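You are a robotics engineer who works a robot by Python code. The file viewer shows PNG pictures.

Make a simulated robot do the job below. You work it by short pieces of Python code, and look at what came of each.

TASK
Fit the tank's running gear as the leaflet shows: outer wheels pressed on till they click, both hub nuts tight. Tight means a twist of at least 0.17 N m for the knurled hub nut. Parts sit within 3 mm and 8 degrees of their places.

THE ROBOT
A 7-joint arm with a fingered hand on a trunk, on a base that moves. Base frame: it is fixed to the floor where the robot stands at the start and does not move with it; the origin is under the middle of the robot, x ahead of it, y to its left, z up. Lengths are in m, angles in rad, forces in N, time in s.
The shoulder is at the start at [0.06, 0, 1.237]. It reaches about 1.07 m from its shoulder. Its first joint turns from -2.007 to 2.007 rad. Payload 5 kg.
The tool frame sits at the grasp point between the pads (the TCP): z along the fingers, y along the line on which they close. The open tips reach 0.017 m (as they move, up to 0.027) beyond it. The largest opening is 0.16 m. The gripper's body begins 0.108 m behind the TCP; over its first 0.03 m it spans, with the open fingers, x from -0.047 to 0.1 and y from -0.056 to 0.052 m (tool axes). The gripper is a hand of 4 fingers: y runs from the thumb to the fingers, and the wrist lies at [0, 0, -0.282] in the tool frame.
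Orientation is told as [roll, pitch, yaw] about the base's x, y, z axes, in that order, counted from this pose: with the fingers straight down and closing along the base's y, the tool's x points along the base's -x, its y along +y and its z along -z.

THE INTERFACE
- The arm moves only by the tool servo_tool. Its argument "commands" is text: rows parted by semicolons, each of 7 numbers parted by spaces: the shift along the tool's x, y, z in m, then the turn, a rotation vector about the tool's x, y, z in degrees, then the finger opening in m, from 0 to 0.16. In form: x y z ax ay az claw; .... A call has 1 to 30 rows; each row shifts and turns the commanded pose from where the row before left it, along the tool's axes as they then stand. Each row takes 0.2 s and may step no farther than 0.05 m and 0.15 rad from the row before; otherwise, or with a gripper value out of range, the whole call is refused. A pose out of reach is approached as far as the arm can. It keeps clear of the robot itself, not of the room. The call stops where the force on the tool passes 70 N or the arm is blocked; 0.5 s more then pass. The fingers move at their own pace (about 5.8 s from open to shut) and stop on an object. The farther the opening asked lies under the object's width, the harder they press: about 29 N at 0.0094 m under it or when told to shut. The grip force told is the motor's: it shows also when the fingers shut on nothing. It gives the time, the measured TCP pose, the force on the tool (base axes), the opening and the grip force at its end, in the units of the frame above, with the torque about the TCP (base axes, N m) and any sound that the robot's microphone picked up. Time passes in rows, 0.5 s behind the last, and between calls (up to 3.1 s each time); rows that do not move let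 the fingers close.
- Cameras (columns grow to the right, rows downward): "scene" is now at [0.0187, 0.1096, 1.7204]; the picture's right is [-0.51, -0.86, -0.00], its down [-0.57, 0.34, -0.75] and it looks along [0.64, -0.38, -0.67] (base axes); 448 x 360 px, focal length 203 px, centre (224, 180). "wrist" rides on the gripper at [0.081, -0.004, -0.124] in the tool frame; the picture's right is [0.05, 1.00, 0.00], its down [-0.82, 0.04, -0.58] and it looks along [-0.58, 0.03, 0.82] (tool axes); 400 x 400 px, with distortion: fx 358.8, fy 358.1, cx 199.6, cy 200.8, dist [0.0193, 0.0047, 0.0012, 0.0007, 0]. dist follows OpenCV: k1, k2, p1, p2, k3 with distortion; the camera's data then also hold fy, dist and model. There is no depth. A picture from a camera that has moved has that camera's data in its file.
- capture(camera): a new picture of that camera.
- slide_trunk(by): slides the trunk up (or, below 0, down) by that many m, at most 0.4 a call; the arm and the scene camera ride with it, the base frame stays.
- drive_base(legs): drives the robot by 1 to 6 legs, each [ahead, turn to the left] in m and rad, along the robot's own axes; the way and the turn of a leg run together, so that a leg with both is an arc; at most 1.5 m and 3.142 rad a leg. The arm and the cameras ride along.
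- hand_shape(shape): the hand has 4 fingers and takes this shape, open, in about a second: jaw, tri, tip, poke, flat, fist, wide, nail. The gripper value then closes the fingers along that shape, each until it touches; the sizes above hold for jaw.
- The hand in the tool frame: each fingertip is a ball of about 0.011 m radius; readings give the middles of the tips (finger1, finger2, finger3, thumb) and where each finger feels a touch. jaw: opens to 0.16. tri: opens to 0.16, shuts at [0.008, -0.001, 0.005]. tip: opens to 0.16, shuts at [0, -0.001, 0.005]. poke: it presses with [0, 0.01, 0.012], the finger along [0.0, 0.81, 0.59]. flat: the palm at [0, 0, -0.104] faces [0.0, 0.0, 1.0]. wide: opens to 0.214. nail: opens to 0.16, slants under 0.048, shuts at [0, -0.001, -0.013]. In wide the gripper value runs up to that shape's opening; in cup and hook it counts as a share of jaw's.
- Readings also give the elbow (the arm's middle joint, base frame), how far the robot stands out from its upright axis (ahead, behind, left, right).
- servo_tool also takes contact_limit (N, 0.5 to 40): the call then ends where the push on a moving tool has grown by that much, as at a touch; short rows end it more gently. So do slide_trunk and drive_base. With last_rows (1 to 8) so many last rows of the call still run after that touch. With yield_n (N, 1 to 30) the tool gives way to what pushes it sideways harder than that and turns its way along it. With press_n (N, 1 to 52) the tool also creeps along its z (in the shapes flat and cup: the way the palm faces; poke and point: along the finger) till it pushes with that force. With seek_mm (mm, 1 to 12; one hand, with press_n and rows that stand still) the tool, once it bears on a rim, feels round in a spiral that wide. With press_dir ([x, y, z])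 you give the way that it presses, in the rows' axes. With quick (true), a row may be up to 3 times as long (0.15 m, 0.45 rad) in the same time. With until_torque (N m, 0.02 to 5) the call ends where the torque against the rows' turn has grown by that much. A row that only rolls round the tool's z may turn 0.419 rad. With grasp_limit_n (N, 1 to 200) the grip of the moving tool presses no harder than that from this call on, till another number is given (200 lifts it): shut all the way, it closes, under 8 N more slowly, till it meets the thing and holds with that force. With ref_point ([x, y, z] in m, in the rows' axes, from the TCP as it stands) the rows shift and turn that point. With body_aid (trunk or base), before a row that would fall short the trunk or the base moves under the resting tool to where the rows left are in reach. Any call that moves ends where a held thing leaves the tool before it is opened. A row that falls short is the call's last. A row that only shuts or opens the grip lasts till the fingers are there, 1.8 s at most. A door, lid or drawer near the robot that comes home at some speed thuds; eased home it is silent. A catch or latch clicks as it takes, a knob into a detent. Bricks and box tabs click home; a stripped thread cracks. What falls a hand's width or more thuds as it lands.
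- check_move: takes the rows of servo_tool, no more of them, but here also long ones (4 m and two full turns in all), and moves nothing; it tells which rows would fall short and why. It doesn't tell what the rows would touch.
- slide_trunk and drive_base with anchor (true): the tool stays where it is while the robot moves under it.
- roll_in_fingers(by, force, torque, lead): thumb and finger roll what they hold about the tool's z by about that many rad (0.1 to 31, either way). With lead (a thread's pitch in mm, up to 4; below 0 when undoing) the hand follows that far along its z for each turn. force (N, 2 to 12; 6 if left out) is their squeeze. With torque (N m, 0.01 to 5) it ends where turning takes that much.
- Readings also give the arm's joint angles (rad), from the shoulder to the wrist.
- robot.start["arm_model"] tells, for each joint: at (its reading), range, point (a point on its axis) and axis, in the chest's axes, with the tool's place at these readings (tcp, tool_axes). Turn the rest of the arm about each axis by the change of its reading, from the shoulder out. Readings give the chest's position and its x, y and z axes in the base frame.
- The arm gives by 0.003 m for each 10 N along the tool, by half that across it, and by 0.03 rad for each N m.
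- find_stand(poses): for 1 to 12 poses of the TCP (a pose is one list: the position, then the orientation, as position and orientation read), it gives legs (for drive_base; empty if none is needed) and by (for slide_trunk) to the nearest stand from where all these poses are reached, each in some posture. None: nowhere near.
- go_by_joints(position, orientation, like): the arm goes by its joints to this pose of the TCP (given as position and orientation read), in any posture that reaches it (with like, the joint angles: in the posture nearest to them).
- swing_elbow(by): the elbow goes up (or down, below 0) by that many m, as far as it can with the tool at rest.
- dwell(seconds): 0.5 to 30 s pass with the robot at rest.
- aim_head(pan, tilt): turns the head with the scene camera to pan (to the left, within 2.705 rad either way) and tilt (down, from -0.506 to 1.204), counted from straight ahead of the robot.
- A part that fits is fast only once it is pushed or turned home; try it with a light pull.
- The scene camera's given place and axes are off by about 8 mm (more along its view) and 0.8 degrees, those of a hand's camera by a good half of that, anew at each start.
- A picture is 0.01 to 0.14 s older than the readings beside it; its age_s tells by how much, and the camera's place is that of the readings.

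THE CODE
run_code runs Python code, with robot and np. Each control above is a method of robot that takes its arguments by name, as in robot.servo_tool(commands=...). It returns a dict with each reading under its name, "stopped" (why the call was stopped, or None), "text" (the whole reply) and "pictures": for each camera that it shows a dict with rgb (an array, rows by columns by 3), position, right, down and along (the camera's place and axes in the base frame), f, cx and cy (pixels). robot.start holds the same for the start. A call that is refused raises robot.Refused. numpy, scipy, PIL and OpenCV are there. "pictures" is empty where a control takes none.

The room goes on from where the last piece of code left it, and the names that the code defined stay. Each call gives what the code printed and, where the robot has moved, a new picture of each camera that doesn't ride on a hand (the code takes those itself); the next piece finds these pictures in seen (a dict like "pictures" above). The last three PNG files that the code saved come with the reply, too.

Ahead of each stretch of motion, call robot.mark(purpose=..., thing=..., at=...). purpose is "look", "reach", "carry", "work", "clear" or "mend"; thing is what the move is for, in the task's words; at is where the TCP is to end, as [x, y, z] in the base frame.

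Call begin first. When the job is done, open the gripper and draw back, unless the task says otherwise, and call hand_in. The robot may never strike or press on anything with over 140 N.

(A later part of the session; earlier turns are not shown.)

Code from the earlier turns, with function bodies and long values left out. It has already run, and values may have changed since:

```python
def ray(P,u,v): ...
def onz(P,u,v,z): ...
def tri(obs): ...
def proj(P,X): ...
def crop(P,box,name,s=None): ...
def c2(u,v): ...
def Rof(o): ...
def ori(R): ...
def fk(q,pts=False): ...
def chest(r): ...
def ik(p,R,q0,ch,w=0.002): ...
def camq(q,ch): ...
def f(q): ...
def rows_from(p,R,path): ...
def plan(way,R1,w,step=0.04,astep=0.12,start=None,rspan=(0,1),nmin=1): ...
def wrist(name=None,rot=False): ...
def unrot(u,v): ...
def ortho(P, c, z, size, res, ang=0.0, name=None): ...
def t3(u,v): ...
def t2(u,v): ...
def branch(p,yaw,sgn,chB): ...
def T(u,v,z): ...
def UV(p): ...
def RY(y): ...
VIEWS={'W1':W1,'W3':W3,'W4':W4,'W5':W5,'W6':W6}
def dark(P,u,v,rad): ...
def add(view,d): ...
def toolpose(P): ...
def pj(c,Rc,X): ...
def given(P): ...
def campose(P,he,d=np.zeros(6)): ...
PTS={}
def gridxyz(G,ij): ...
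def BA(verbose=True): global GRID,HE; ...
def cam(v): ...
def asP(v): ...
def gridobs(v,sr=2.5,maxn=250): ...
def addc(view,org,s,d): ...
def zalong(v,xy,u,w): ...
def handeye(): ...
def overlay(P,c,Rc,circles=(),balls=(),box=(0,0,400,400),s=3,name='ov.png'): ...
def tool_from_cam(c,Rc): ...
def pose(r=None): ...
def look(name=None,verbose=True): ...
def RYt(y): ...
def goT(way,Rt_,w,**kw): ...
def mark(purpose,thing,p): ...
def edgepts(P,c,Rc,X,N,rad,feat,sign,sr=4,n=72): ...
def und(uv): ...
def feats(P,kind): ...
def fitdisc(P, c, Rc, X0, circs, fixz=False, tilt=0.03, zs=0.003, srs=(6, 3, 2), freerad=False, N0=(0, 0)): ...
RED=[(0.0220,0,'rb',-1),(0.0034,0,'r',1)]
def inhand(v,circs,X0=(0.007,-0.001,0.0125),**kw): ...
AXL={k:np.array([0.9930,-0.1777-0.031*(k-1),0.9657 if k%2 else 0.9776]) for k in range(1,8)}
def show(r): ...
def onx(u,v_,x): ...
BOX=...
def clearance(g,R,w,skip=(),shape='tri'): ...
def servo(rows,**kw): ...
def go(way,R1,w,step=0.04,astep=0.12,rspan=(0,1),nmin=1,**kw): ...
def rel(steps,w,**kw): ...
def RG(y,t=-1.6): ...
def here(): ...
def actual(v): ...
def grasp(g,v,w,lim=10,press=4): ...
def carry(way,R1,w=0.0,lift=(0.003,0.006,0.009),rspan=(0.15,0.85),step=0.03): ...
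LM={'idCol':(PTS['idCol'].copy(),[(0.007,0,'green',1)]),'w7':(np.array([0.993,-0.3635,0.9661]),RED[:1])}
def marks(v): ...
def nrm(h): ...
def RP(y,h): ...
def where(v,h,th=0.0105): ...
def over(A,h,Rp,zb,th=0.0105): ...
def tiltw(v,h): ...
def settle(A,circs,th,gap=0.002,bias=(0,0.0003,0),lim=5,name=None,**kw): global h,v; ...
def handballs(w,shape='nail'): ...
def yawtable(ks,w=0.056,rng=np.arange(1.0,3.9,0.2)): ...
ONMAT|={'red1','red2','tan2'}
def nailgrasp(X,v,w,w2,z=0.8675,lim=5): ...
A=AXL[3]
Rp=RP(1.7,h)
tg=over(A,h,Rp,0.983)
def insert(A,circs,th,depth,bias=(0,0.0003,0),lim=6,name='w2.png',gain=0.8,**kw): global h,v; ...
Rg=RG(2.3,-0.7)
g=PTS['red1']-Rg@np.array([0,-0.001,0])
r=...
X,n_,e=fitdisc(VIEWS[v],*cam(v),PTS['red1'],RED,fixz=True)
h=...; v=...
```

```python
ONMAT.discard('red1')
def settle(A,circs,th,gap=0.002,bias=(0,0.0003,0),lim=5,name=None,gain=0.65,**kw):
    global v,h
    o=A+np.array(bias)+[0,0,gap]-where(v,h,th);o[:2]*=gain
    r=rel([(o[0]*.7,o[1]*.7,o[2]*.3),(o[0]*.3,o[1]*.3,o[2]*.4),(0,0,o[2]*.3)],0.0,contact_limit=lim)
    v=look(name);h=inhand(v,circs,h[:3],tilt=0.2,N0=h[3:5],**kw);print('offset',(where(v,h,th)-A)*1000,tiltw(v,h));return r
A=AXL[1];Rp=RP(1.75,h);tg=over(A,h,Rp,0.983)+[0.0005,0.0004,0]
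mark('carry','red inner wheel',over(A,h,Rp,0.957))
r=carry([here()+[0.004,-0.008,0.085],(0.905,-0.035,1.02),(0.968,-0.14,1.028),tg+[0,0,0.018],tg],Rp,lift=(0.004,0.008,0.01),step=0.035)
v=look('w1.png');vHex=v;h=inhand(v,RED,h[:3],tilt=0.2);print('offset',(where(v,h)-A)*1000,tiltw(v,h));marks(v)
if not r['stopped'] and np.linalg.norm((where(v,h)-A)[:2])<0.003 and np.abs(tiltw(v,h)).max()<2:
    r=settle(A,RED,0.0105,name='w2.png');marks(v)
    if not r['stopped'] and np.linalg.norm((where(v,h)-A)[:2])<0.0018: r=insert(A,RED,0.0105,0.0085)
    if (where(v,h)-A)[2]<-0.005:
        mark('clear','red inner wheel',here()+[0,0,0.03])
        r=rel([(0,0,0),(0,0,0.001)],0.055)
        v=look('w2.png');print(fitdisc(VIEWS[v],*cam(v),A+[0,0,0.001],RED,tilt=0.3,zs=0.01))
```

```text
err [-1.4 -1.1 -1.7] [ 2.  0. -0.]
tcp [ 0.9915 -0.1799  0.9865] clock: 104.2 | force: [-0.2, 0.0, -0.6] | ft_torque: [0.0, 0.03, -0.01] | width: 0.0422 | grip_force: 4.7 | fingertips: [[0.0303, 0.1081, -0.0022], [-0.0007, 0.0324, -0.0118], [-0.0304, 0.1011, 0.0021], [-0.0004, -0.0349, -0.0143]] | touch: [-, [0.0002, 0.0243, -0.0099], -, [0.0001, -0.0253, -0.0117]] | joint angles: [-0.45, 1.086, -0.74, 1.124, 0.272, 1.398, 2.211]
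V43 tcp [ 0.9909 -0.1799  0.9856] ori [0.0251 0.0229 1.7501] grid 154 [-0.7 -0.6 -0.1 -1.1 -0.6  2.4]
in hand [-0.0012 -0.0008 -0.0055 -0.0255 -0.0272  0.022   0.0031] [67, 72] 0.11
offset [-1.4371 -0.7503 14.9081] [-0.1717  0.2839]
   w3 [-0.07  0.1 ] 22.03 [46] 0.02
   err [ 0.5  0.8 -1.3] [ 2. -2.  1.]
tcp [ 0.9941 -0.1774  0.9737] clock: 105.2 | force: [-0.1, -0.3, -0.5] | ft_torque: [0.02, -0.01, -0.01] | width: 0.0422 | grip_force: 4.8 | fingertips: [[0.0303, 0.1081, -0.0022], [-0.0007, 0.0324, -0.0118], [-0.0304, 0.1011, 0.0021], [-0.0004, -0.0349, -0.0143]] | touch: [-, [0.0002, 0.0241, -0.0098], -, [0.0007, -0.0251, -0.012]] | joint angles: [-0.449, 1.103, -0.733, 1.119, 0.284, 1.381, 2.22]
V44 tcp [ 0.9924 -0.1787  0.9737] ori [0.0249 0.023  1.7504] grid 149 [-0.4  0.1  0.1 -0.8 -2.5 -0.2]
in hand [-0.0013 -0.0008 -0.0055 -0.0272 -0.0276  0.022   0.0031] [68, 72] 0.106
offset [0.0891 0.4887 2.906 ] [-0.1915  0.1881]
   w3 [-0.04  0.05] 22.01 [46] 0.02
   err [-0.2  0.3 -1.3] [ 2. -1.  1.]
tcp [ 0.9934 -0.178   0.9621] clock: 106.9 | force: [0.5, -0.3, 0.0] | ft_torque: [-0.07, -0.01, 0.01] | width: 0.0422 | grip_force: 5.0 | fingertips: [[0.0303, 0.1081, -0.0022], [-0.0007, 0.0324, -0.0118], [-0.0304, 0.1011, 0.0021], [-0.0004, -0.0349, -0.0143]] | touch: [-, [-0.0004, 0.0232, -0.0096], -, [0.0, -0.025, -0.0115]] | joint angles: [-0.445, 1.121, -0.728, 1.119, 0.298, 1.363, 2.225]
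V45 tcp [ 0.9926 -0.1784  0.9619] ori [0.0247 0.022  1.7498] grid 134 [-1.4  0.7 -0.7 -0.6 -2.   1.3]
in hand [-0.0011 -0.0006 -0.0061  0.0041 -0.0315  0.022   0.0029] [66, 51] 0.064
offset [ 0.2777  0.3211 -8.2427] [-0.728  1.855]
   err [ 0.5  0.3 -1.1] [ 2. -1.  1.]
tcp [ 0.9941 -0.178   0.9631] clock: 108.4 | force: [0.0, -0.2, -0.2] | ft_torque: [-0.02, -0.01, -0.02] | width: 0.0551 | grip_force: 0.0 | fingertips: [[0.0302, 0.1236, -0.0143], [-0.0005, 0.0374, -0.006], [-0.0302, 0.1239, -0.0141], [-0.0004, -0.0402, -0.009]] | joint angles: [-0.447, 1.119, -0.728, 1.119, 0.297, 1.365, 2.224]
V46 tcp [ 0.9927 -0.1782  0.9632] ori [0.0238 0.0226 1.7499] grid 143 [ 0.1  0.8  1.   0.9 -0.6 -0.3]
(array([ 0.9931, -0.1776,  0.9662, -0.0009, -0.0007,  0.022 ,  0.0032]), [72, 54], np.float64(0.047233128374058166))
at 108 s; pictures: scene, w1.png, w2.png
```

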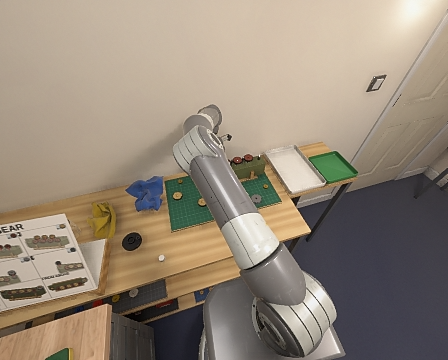

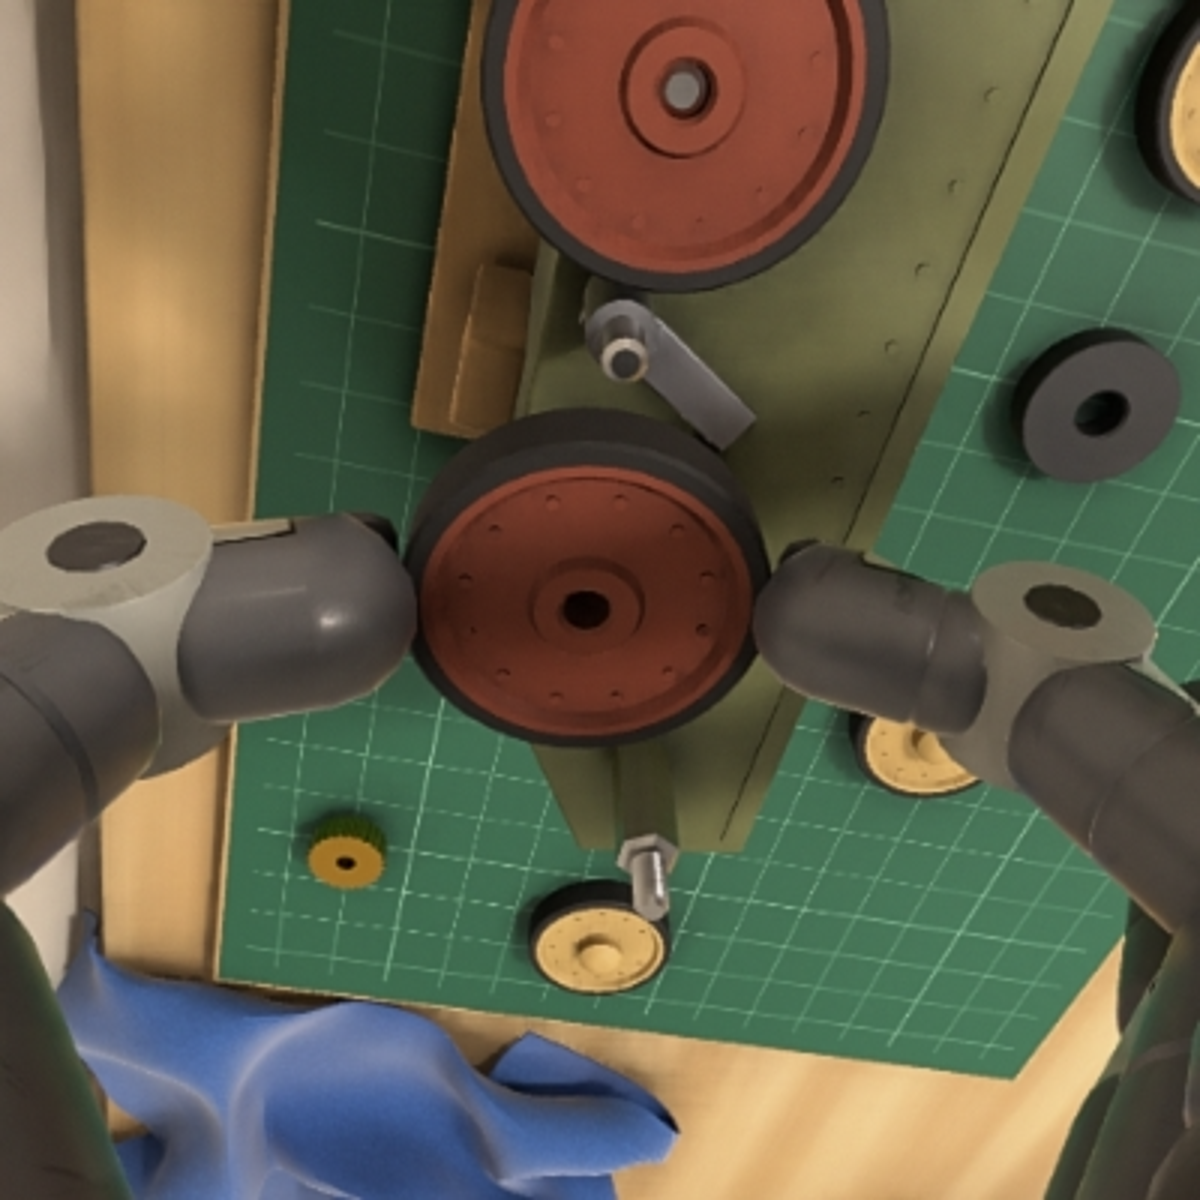

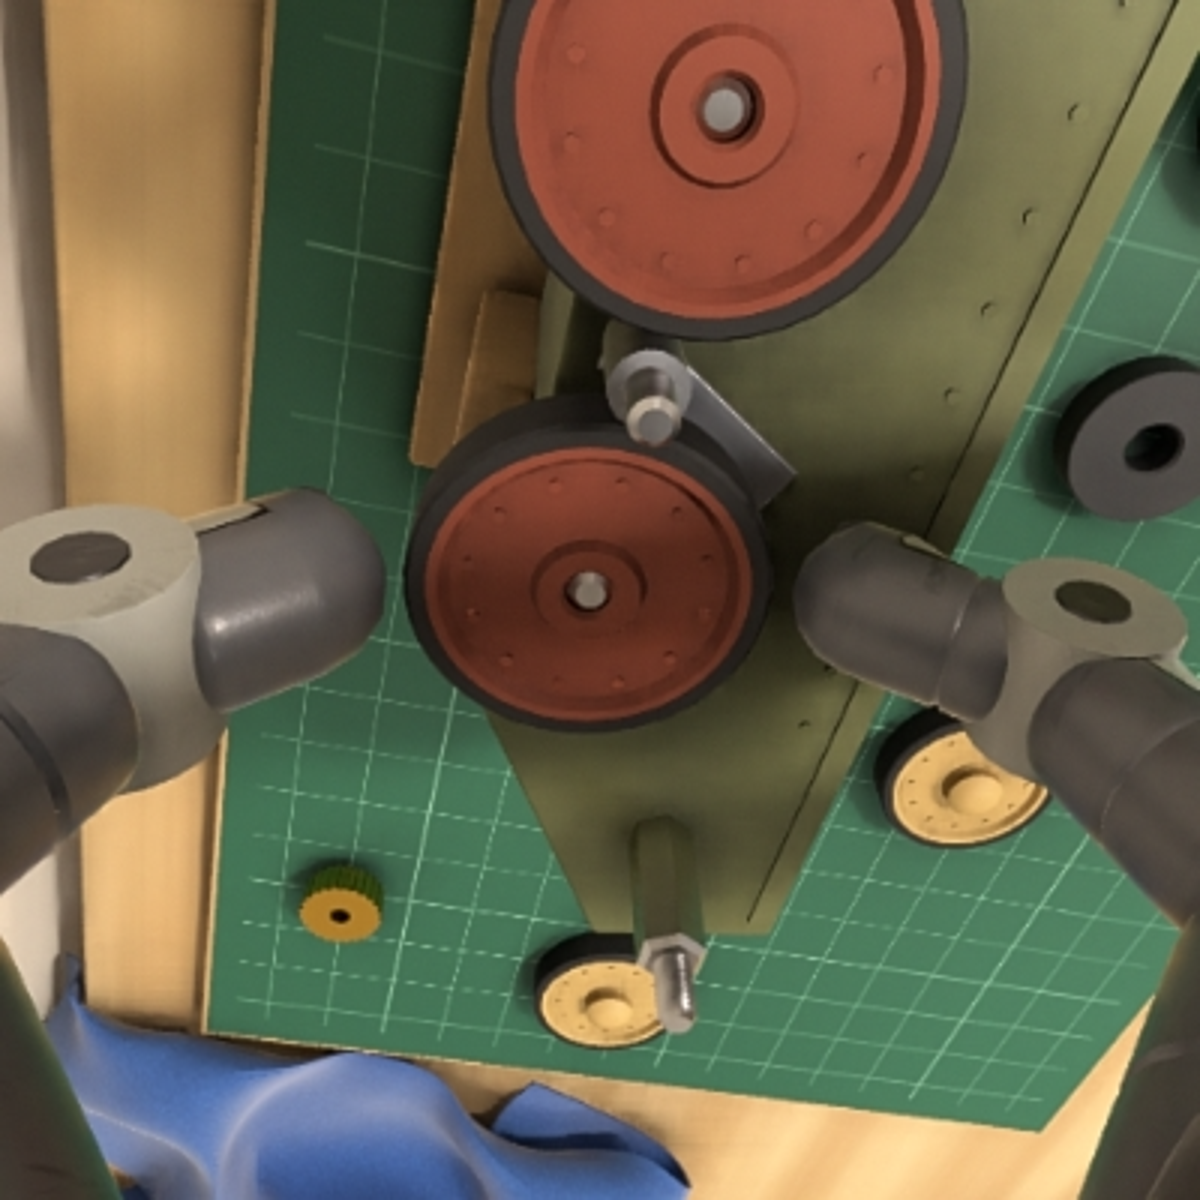

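```python
vHex2=v
LM['w1']=(np.array([0.993,-0.1777,0.9661]),RED[:1]);LM.pop('c1')
TAN=[(0.0222,0,'r',-1)]
for vv in(vHex,vHex2):
    for k in('tan1','tan2'):print(k,fitdisc(VIEWS[vv],*cam(vv),PTS[k],TAN,fixz=True,freerad=True))
Rg=RG(2.05,-0.7);g=PTS['tan2']-Rg@np.array([0,-0.001,0]);g[2]=0.8675;print(clearance(g-[0,0,.005],Rg,0.055,['tan2']))
mark('reach','tan outer wheel',g)
r=goT([here()+[0,0,0.035],(0.965,-0.16,1.022),(0.885,-0.095,1.01),g+[0,0,0.075],g+[0.0008,0.0005,0.016]],Rg,0.055,step=0.035,rspan=(0.2,0.6))
v=look('w1.png')
X,n_,e=fitdisc(VIEWS[v],*cam(v),PTS['tan2'],TAN,fixz=True,freerad=True);print(X,n_,e)
if not r['stopped'] and np.linalg.norm(X[:2]-PTS['tan2'][:2])<0.002:
    TAN=[(X[5],0,'r',-1)]
    ok=nailgrasp(X,v,0.055,0.051)
    v=look('w2.png');h=inhand(v,TAN,(0,-0.001,-0.004),tilt=0.2)
```

```text
tan1 (array([0.9348, 0.0418, 0.8664, 0.0041, 0.0079, 0.0222]), [71], np.float64(0.0732206227743587))
tan2 (array([ 0.857 , -0.0734,  0.8664, -0.0055,  0.0127,  0.0223]), [32], np.float64(0.054776142440295106))
tan1 (array([0.9347, 0.0418, 0.8664, 0.0025, 0.0084, 0.0223]), [54], np.float64(0.08336793693479277))
tan2 (array([ 0.8572, -0.0734,  0.8664,  0.005 ,  0.0016,  0.022 ]), [51], np.float64(0.03935754649887421))
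(np.float64(0.0263), 'box0_6')
   err [0.  1.  1.2] [ 3. -1.  0.]
tcp [ 0.8573 -0.0725  0.8847] clock: 111.1 | force: [-0.2, -0.3, 1.0] | ft_torque: [0.02, -0.02, -0.04] | width: 0.0551 | grip_force: 0.1 | fingertips: [[0.0302, 0.1236, -0.0143], [-0.0005, 0.0374, -0.006], [-0.0301, 0.1242, -0.0144], [-0.0004, -0.0402, -0.009]] | joint angles: [-0.698, 0.948, -0.6, 1.695, 0.506, 0.874, 2.066]
V47 tcp [ 0.8566 -0.0733  0.8849] ori [ 0.0124 -0.0004  2.0486] grid 131 [ 0.3 -0.8  1.1 -0.6  0.1 -0.9]
[ 0.8574 -0.0735  0.8664 -0.0019  0.0025  0.022 ] [72] 0.022500426976523533
   err [ 0.6 -0.3 -1.2] [ 1. -2. -2.]
tcp [ 0.8577 -0.074   0.8651] clock: 112.2 | force: [0.0, 0.9, 0.2] | ft_torque: [-0.01, -0.02, -0.01] | width: 0.0551 | grip_force: 0.1 | fingertips: [[0.0302, 0.1236, -0.0143], [-0.0005, 0.0374, -0.006], [-0.0301, 0.1242, -0.0144], [-0.0004, -0.0402, -0.009]] | joint angles: [-0.682, 0.979, -0.581, 1.688, 0.536, 0.843, 2.059]
   err [-1.2 -0.7  0. ] [-5.  6. -3.]
tcp [ 0.856  -0.0745  0.8639] clock: 113.5 | force: [-2.2, -0.1, 2.0] | mean force: [-1.22, -0.4, 2.01] | ft_torque: [0.03, 0.24, 0.01] | width: 0.0503 | grip_force: 1.2 | fingertips: [[0.0302, 0.1109, -0.0048], [-0.0001, 0.0326, -0.01], [-0.0303, 0.11, -0.0039], [-0.0007, -0.0374, -0.0114]] | touch: [[0.0296, 0.1122, 0.0053], [0.0002, 0.0245, -0.0081], [-0.0285, 0.1081, 0.0056], [-0.0002, -0.0254, -0.0095]] | joint angles: [-0.682, 0.988, -0.581, 1.682, 0.532, 0.848, 2.063]
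   err [-1.5 -0.6  0. ] [-5.  9. -3.]
tcp [ 0.8555 -0.0745  0.8635] clock: 114.8 | force: [-3.8, -1.1, 2.5] | mean force: [-2.63, -0.66, 3.73] | ft_torque: [-0.06, 0.37, 0.01] | width: 0.0425 | grip_force: 5.1 | fingertips: [[0.0302, 0.1102, -0.004], [0.0001, 0.0315, -0.012], [-0.0303, 0.11, -0.0039], [0.001, -0.0349, -0.0137]] | touch: [[0.03, 0.1109, 0.0055], [-0.0002, 0.0244, -0.0108], [-0.0291, 0.1078, 0.0056], [-0.0002, -0.0248, -0.0136]] | joint angles: [-0.684, 0.991, -0.583, 1.679, 0.527, 0.855, 2.063]
V48 tcp [ 0.8542 -0.0755  0.8627] ori [ 0.0243 -0.0015  2.048 ] grid 121 [-1.   0.2  1.7 -1.  -0.7  0. ]
in hand [ 0.0001 -0.0006 -0.0071 -0.0042 -0.0654  0.022 ] [70] 0.034
at 115 s; pictures: scene, w1.png, w2.png
```

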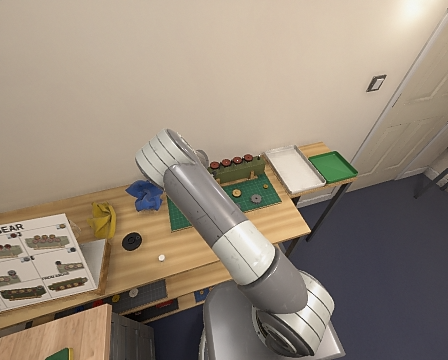

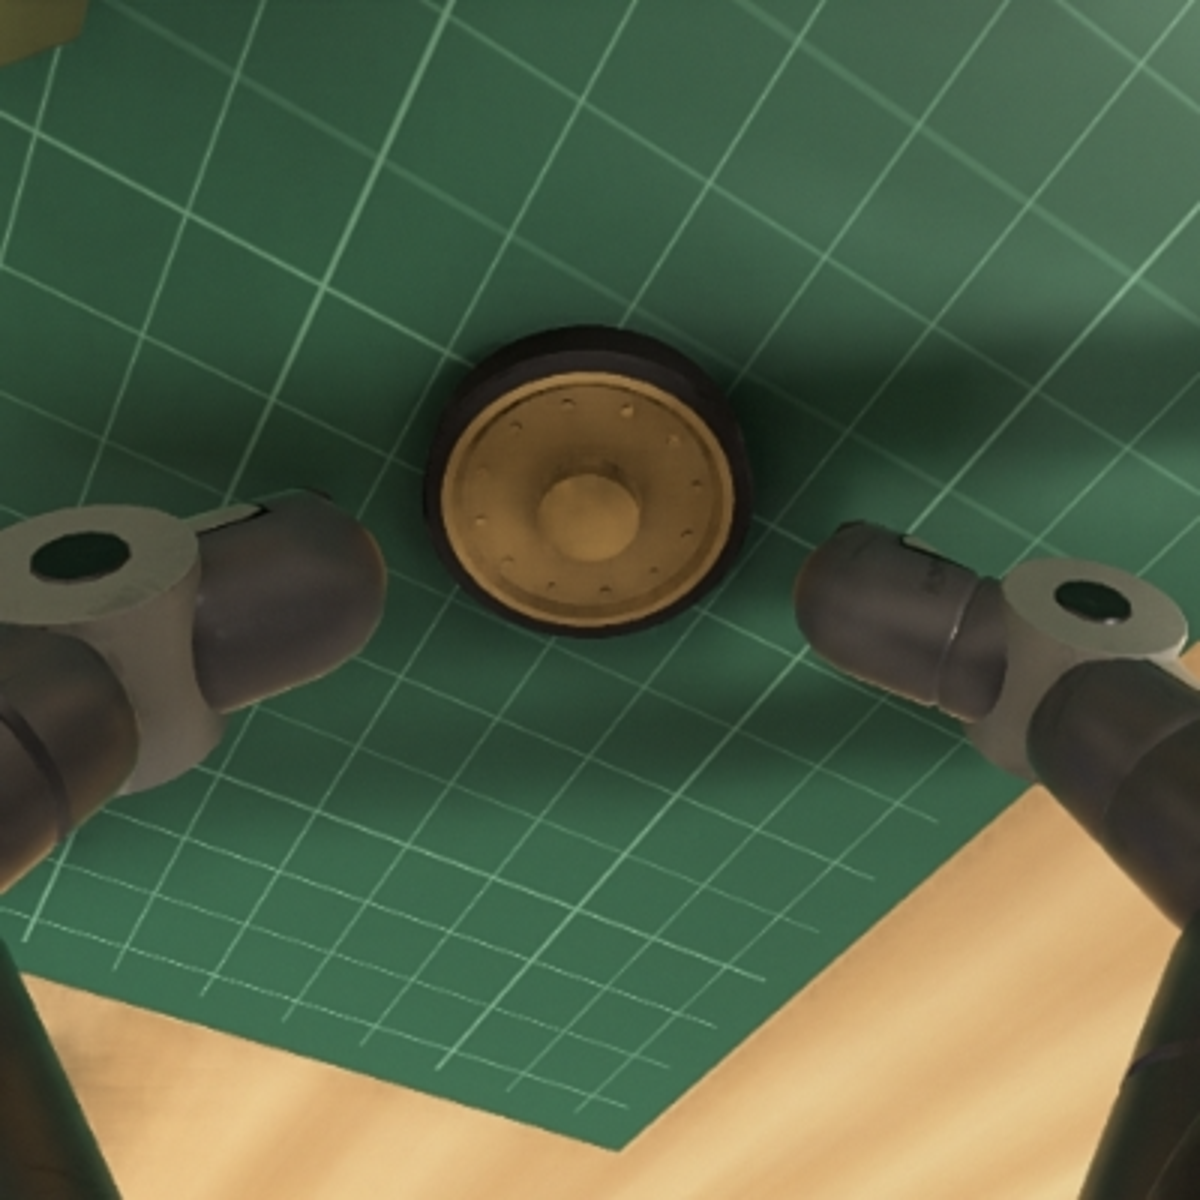

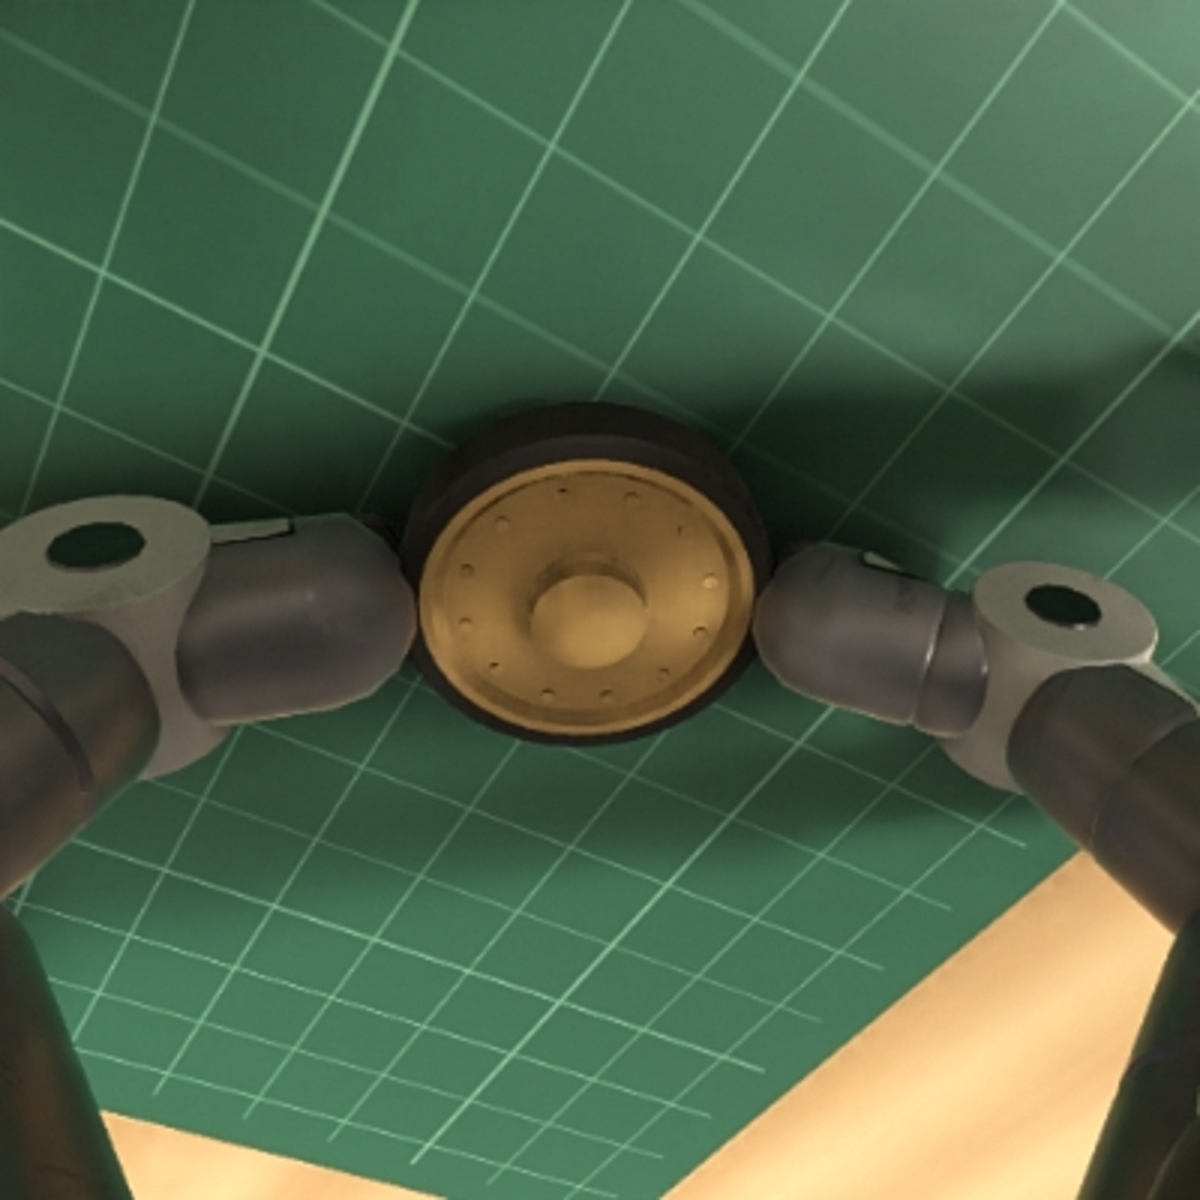

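```python
ONMAT.discard('tan2')
def nrm(h):
    N=np.array([h[3],h[4],1.]);return N/np.linalg.norm(N)
A=AXL[2];Rp=RP(1.62,h);tg=over(A,h,Rp,0.989)+[0.0008,0.0005,0]
mark('carry','tan outer wheel',over(A,h,Rp,0.9686))
r=carry([here()+[0.003,-0.008,0.085],(0.895,-0.125,1.018),(0.962,-0.188,1.026),tg+[0,0,0.016],tg],Rp,lift=(0.004,0.008,0.01),step=0.035,rspan=(0.35,0.9))
v=look('w1.png');h=inhand(v,TAN,h[:3],tilt=0.2);print('offset',(where(v,h)-A)*1000,tiltw(v,h));marks(v)
if not r['stopped'] and np.linalg.norm((where(v,h)-A)[:2])<0.003 and np.abs(tiltw(v,h)).max()<2:
    r=settle(A,TAN,0.0105,name='w2.png',bias=(0,0.0001,0));marks(v)
    if not r['stopped'] and np.linalg.norm((where(v,h)-A)[:2])<0.0018: r=insert(A,TAN,0.0105,0.009,bias=(0,0.0001,0),lim=5)
```

```text
err [ 1.5  0.2 -1.6] [ 2. -3.  6.]
tcp [ 0.9943 -0.208   0.9909] clock: 118.5 | force: [-0.1, -0.1, -0.1] | ft_torque: [0.0, 0.02, -0.01] | width: 0.0425 | grip_force: 4.7 | fingertips: [[0.0302, 0.0996, 0.0011], [0.0001, 0.0315, -0.012], [-0.0298, 0.1011, 0.0025], [0.001, -0.0349, -0.0137]] | touch: [-, [0.0004, 0.0246, -0.011], -, [-0.0004, -0.0253, -0.0135]] | joint angles: [-0.386, 1.124, -0.763, 1.042, 0.255, 1.515, 2.258]
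V49 tcp [ 0.9919 -0.2081  0.99  ] ori [0.0629 0.002  1.6241] grid 149 [-0.8  0.4 -0.1 -1.  -1.   1.3]
in hand [ 0.0002 -0.0006 -0.0072 -0.0021 -0.0643  0.022 ] [68] 0.027
offset [0.0597 0.4703 9.0824] [-0.0741 -0.0099]
   err [-0.3 -0.5 -1.5] [ 2. -3.  5.]
tcp [ 0.9926 -0.2089  0.9837] clock: 119.6 | force: [0.2, -0.1, 0.0] | ft_torque: [0.0, 0.0, 0.0] | width: 0.0425 | grip_force: 6.0 | fingertips: [[0.0302, 0.0996, 0.0011], [0.0001, 0.0315, -0.012], [-0.0298, 0.1011, 0.0025], [0.001, -0.0349, -0.0137]] | touch: [-, [0.0002, 0.0241, -0.0107], -, [0.0008, -0.0251, -0.0132]] | joint angles: [-0.386, 1.129, -0.759, 1.047, 0.264, 1.501, 2.26]
V50 tcp [ 0.9913 -0.2089  0.9835] ori [0.0617 0.0019 1.6245] grid 153 [-0.4 -0.5  0.8 -0.6 -0.2 -0.1]
in hand [ 0.0002 -0.0006 -0.0072 -0.0021 -0.0644  0.022 ] [68] 0.03
offset [-0.5996 -0.356   2.5905] [-0.1456 -0.0205]
   w1 [0.28 0.5 ] 21.97 [37] 0.04
   err [-0.2  0.8 -1.5] [ 2. -2.  4.]
tcp [ 0.9931 -0.2073  0.9719] clock: 121.4 | force: [1.2, 0.3, 0.3] | ft_torque: [-0.05, 0.01, 0.02] | width: 0.0425 | grip_force: 5.3 | fingertips: [[0.0302, 0.0996, 0.0011], [0.0001, 0.0315, -0.012], [-0.0298, 0.1011, 0.0025], [0.001, -0.0349, -0.0137]] | touch: [-, [0.0004, 0.024, -0.0104], -, [-0.0003, -0.025, -0.0132]] | joint angles: [-0.382, 1.145, -0.754, 1.044, 0.276, 1.484, 2.265]
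V51 tcp [ 0.9918 -0.2087  0.9726] ori [0.0614 0.0018 1.6241] grid 145 [ 0.2  0.2  0.6  0.4 -0.3  0.4]
in hand [-0.     -0.0006 -0.0075 -0.0019 -0.0626  0.022 ] [68] 0.027
offset [-0.1103  0.0553 -8.1153] [-0.0617 -0.0051]
at 121 s; pictures: scene, w1.png, w2.png
```

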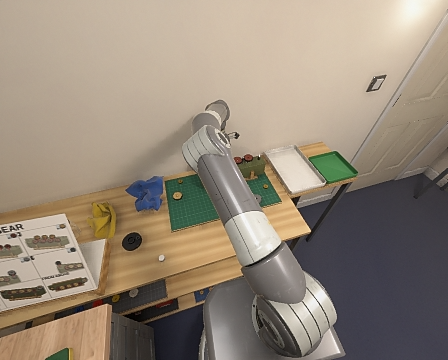

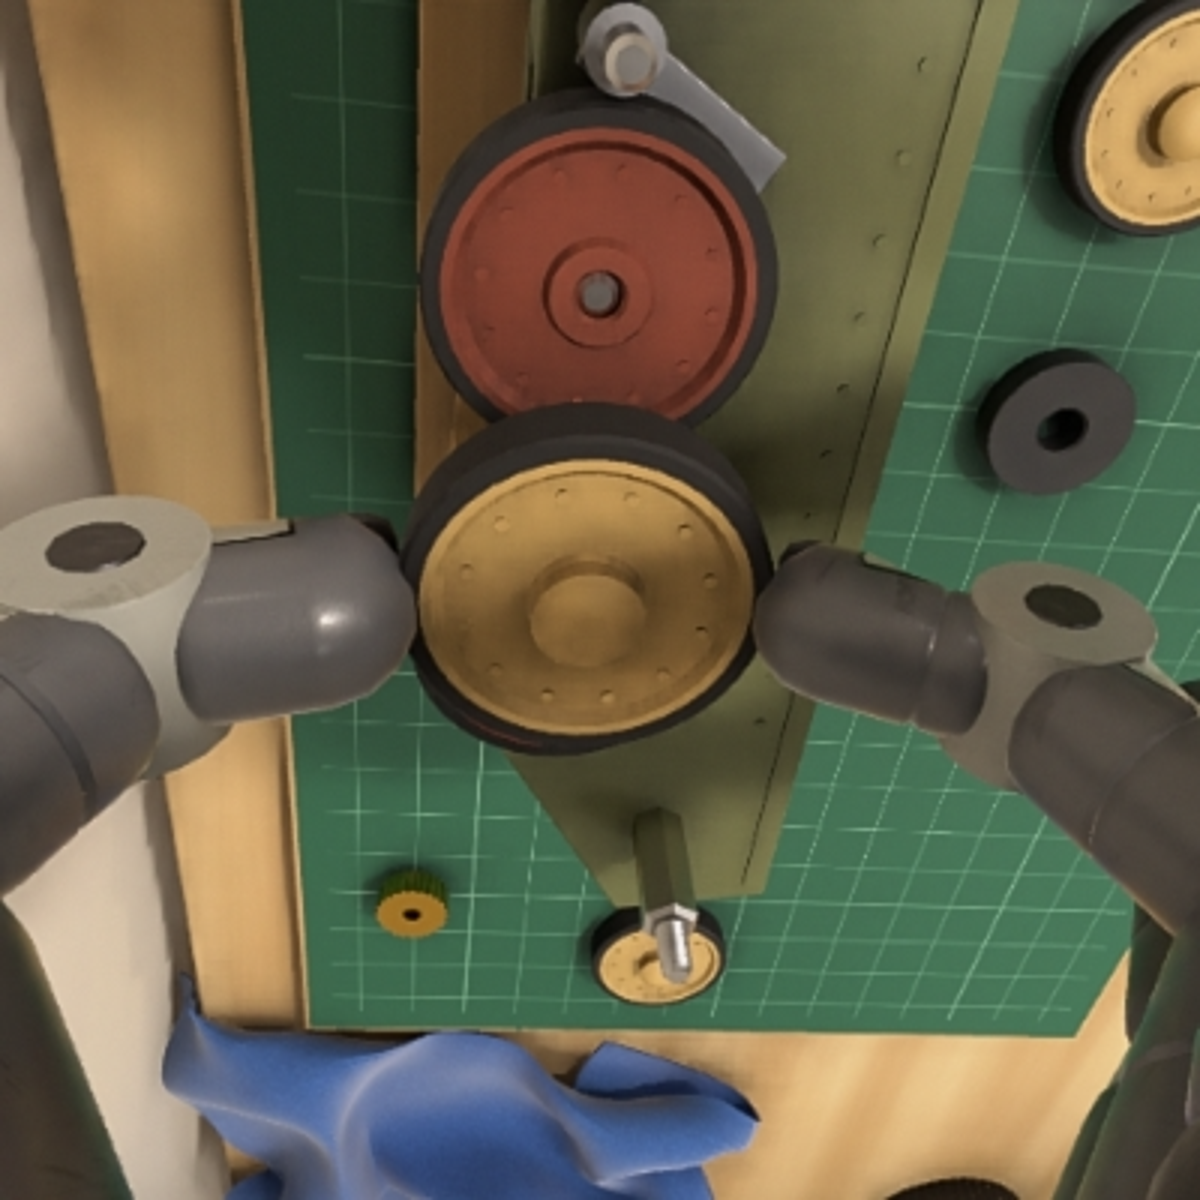

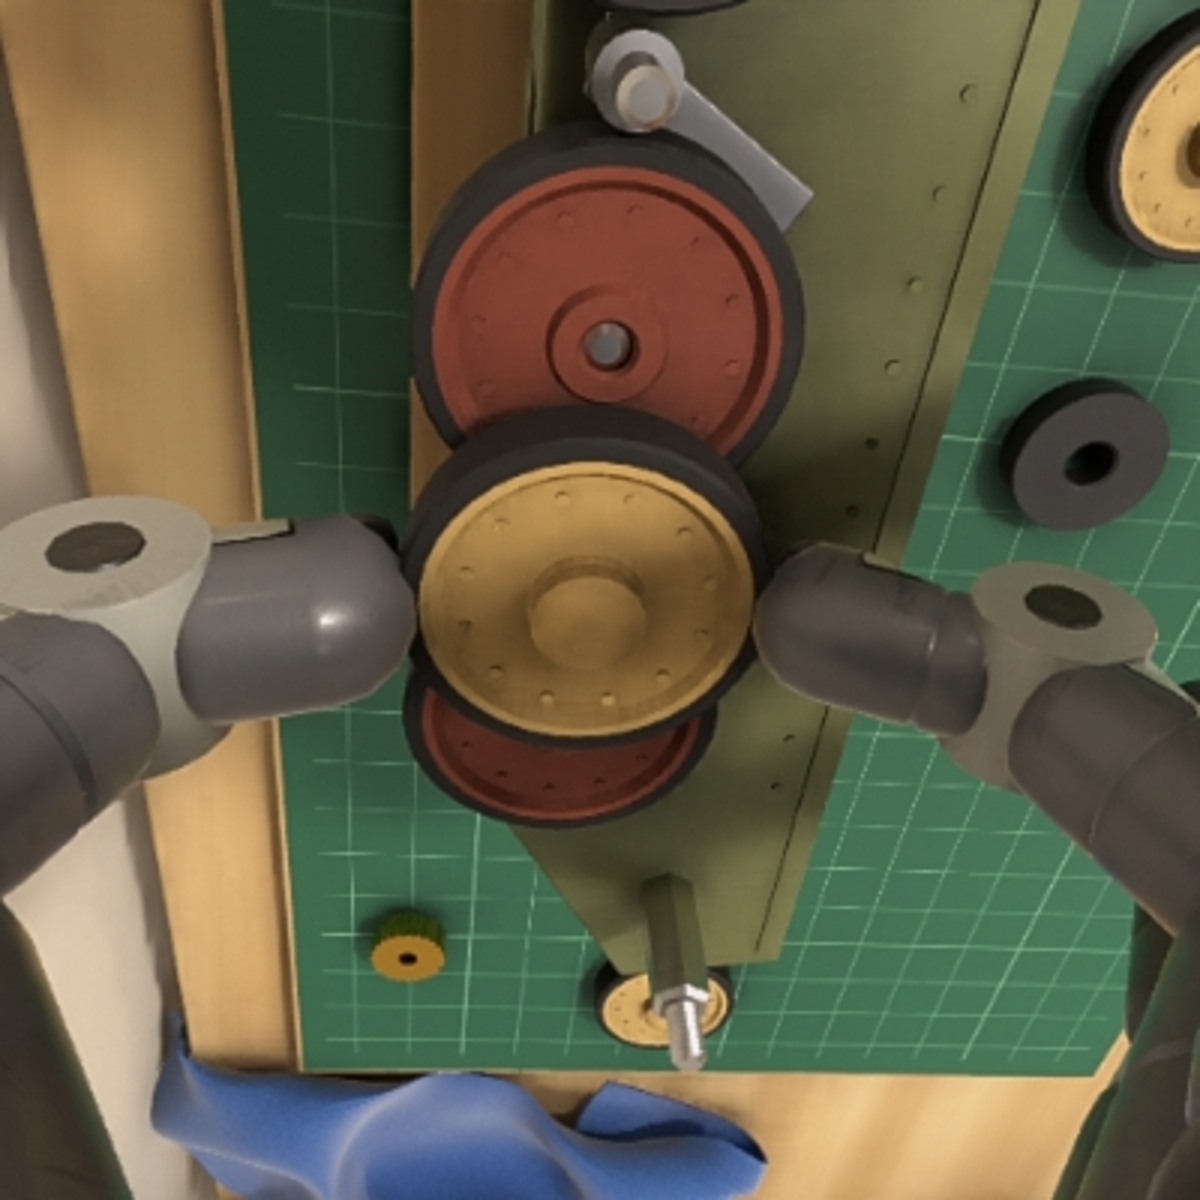

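```python
mark('work','tan outer wheel',here()-[0,0,0.002])
r=servo(['0 0 0 0 0 0 0']*6,grasp_limit_n=12,press_n=10,press_dir=nrm(h).tolist());show(r)
v=look('w2.png');h=inhand(v,TAN,h[:3],tilt=0.2);print('offset',(where(v,h)-A)*1000,tiltw(v,h))
```

```text
err [ 1.  -0.7  0. ] [-0. -9.  2.]
tcp [ 0.9943 -0.2087  0.9694] clock: 122.7 | force: [-0.9, 3.0, 10.0] | mean force: [-0.36, 1.69, 6.56] | ft_torque: [-0.05, -0.11, 0.0] | width: 0.0429 | grip_force: 12.0 | fingertips: [[0.0306, 0.0943, 0.0032], [-0.0002, 0.0321, -0.0129], [-0.0302, 0.0945, 0.0038], [-0.0005, -0.0338, -0.0135]] | touch: [-, [-0.0002, 0.0236, -0.0132], -, [0.0007, -0.0235, -0.0134]] | joint angles: [-0.384, 1.148, -0.754, 1.049, 0.284, 1.47, 2.269] | heard: snap
V52 tcp [ 0.9922 -0.2086  0.9695] ori [0.0556 0.0034 1.6243] grid 137 [ 0.1  0.5  0.3  1.1 -1.1 -0.5]
in hand [-0.0002 -0.0002 -0.0093 -0.0021 -0.0555  0.022 ] [64] 0.034
offset [-0.153   0.3437 -9.3729] [0.0018 0.0752]
at 123 s; pictures: scene, w2.png
```

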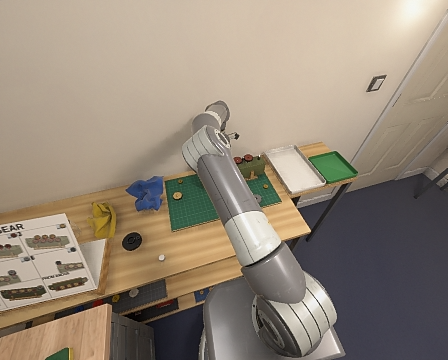

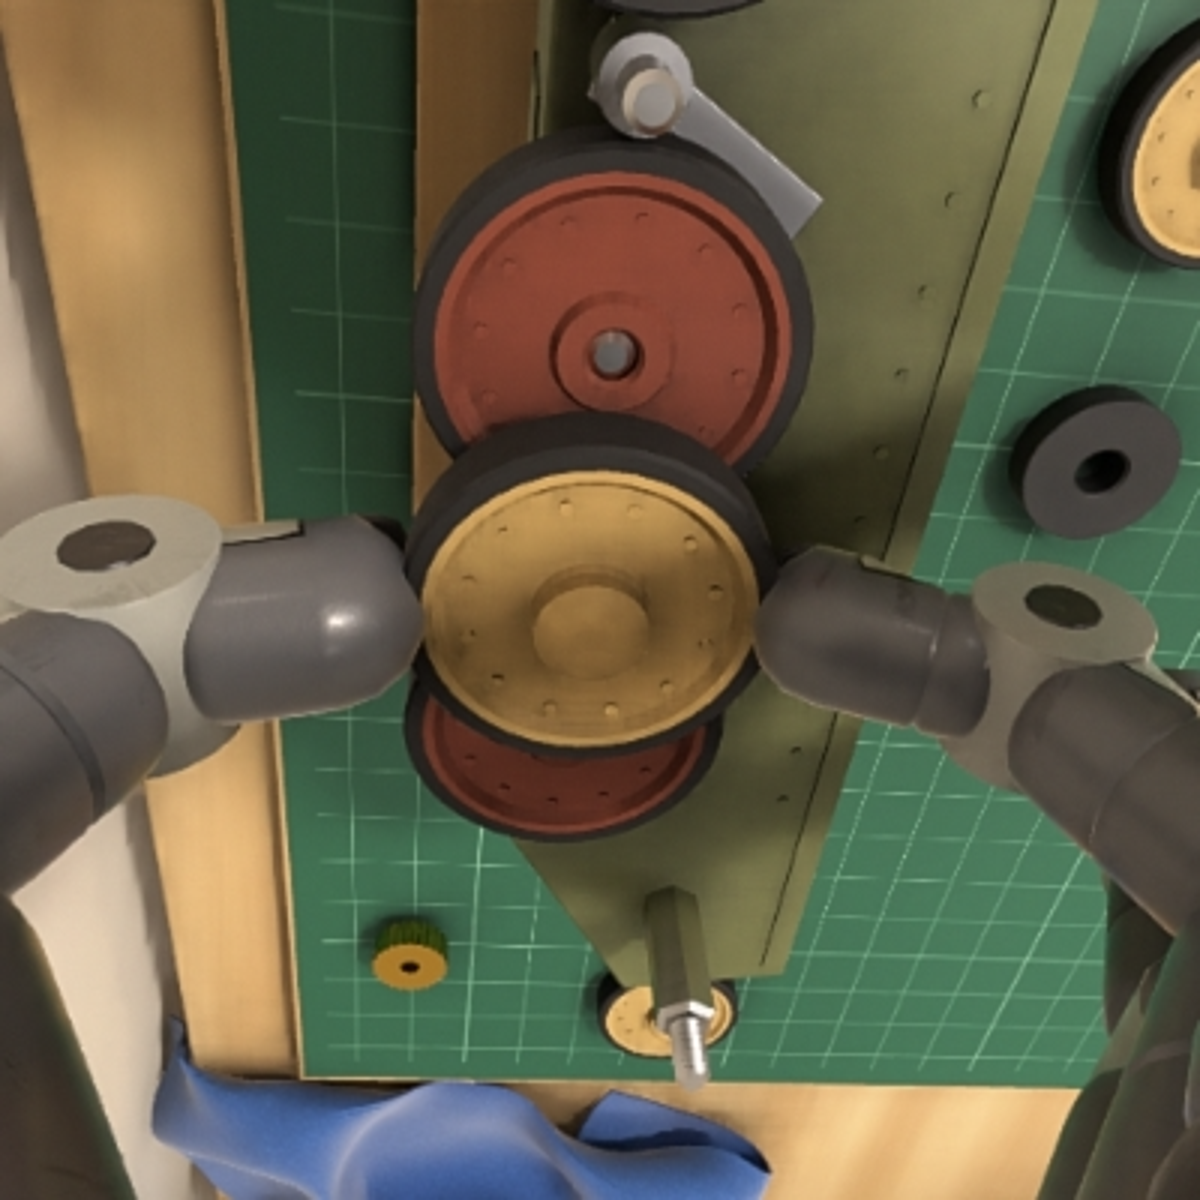

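```python
r=rel([(0,0,0.0015),(0,0,0.0015),(0,0,0.001),(0,0,0),(0,0,0)],0.0)
v=look('w2.png');h=inhand(v,TAN,h[:3],tilt=0.2);print('offset',(where(v,h)-A)*1000,tiltw(v,h))
```

```text
err [-0.6  0.1 -3.5] [-0. -6.  1.]
tcp [ 0.9928 -0.2079  0.9699] clock: 123.8 | force: [1.5, 1.2, 4.3] | mean force: [2.16, 1.21, 4.33] | ft_torque: [-0.04, -0.05, 0.0] | width: 0.0425 | grip_force: 11.9 | fingertips: [[0.0306, 0.0943, 0.0032], [-0.0002, 0.0321, -0.0129], [-0.0302, 0.0945, 0.0038], [-0.0005, -0.0338, -0.0135]] | touch: [-, [-0.0005, 0.0241, -0.0113], -, [0.0, -0.0242, -0.0126]] | joint angles: [-0.386, 1.145, -0.754, 1.051, 0.283, 1.471, 2.267]
V53 tcp [ 0.9919 -0.2084  0.9707] ori [0.0579 0.0039 1.6248] grid 139 [-0.4 -0.5  0.  -0.3 -1.4  0.5]
in hand [-0.0001 -0.0005 -0.0082 -0.001  -0.0576  0.022 ] [63] 0.029
offset [-0.053   0.4811 -9.2831] [0.012  0.1671]
at 124 s; pictures: scene, w2.png
```

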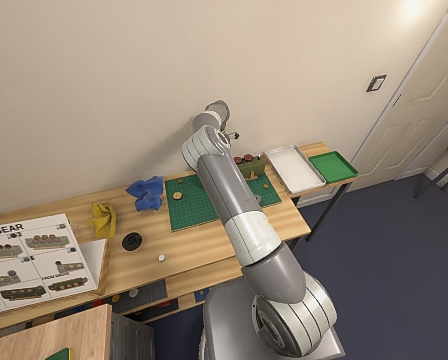

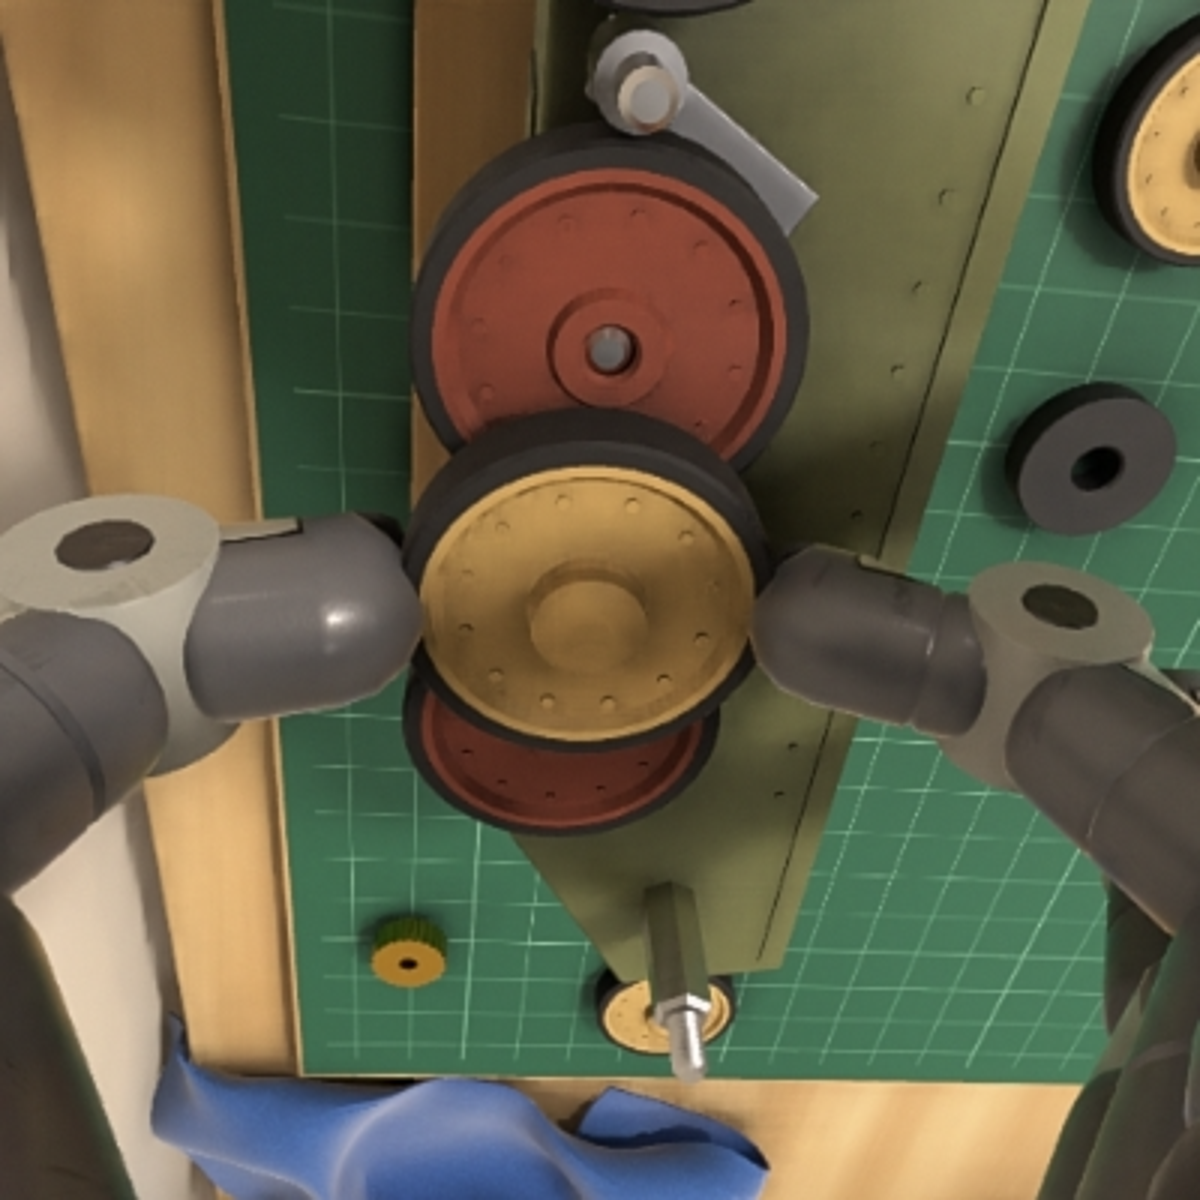

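```python
r=rel([(0,0,0.0015),(0,0,0.0015),(0,0,0.001),(0,0,0),(0,0,0)],0.0)
v=look('w2.png');h=inhand(v,TAN,h[:3],tilt=0.2);print('offset',(where(v,h)-A)*1000,tiltw(v,h))
```

```text
err [ 0.4  0.  -5.2] [ 3. -3.  2.]
tcp [ 0.9938 -0.2081  0.9717] clock: 124.9 | force: [2.9, 1.8, -0.1] | mean force: [2.72, 0.67, -0.16] | ft_torque: [0.01, -0.05, -0.01] | width: 0.0409 | grip_force: 12.3 | fingertips: [[0.0306, 0.0943, 0.0032], [-0.0003, 0.03, -0.0117], [-0.0302, 0.0945, 0.0038], [0.0007, -0.0349, -0.0134]] | touch: [-, [-0.0001, 0.0238, -0.0105], -, [0.0002, -0.0253, -0.012]] | joint angles: [-0.386, 1.143, -0.754, 1.051, 0.278, 1.478, 2.265]
V54 tcp [ 0.9916 -0.2085  0.972 ] ori [0.0602 0.0026 1.6242] grid 139 [ 0.2  0.3  1.1  0.7 -0.8  0.2]
in hand [-0.0001 -0.0009 -0.0069  0.0003 -0.0606  0.022 ] [64] 0.025
offset [-0.1564  0.299  -9.294 ] [-0.0286  0.1677]
at 125 s; pictures: scene, w2.png
```

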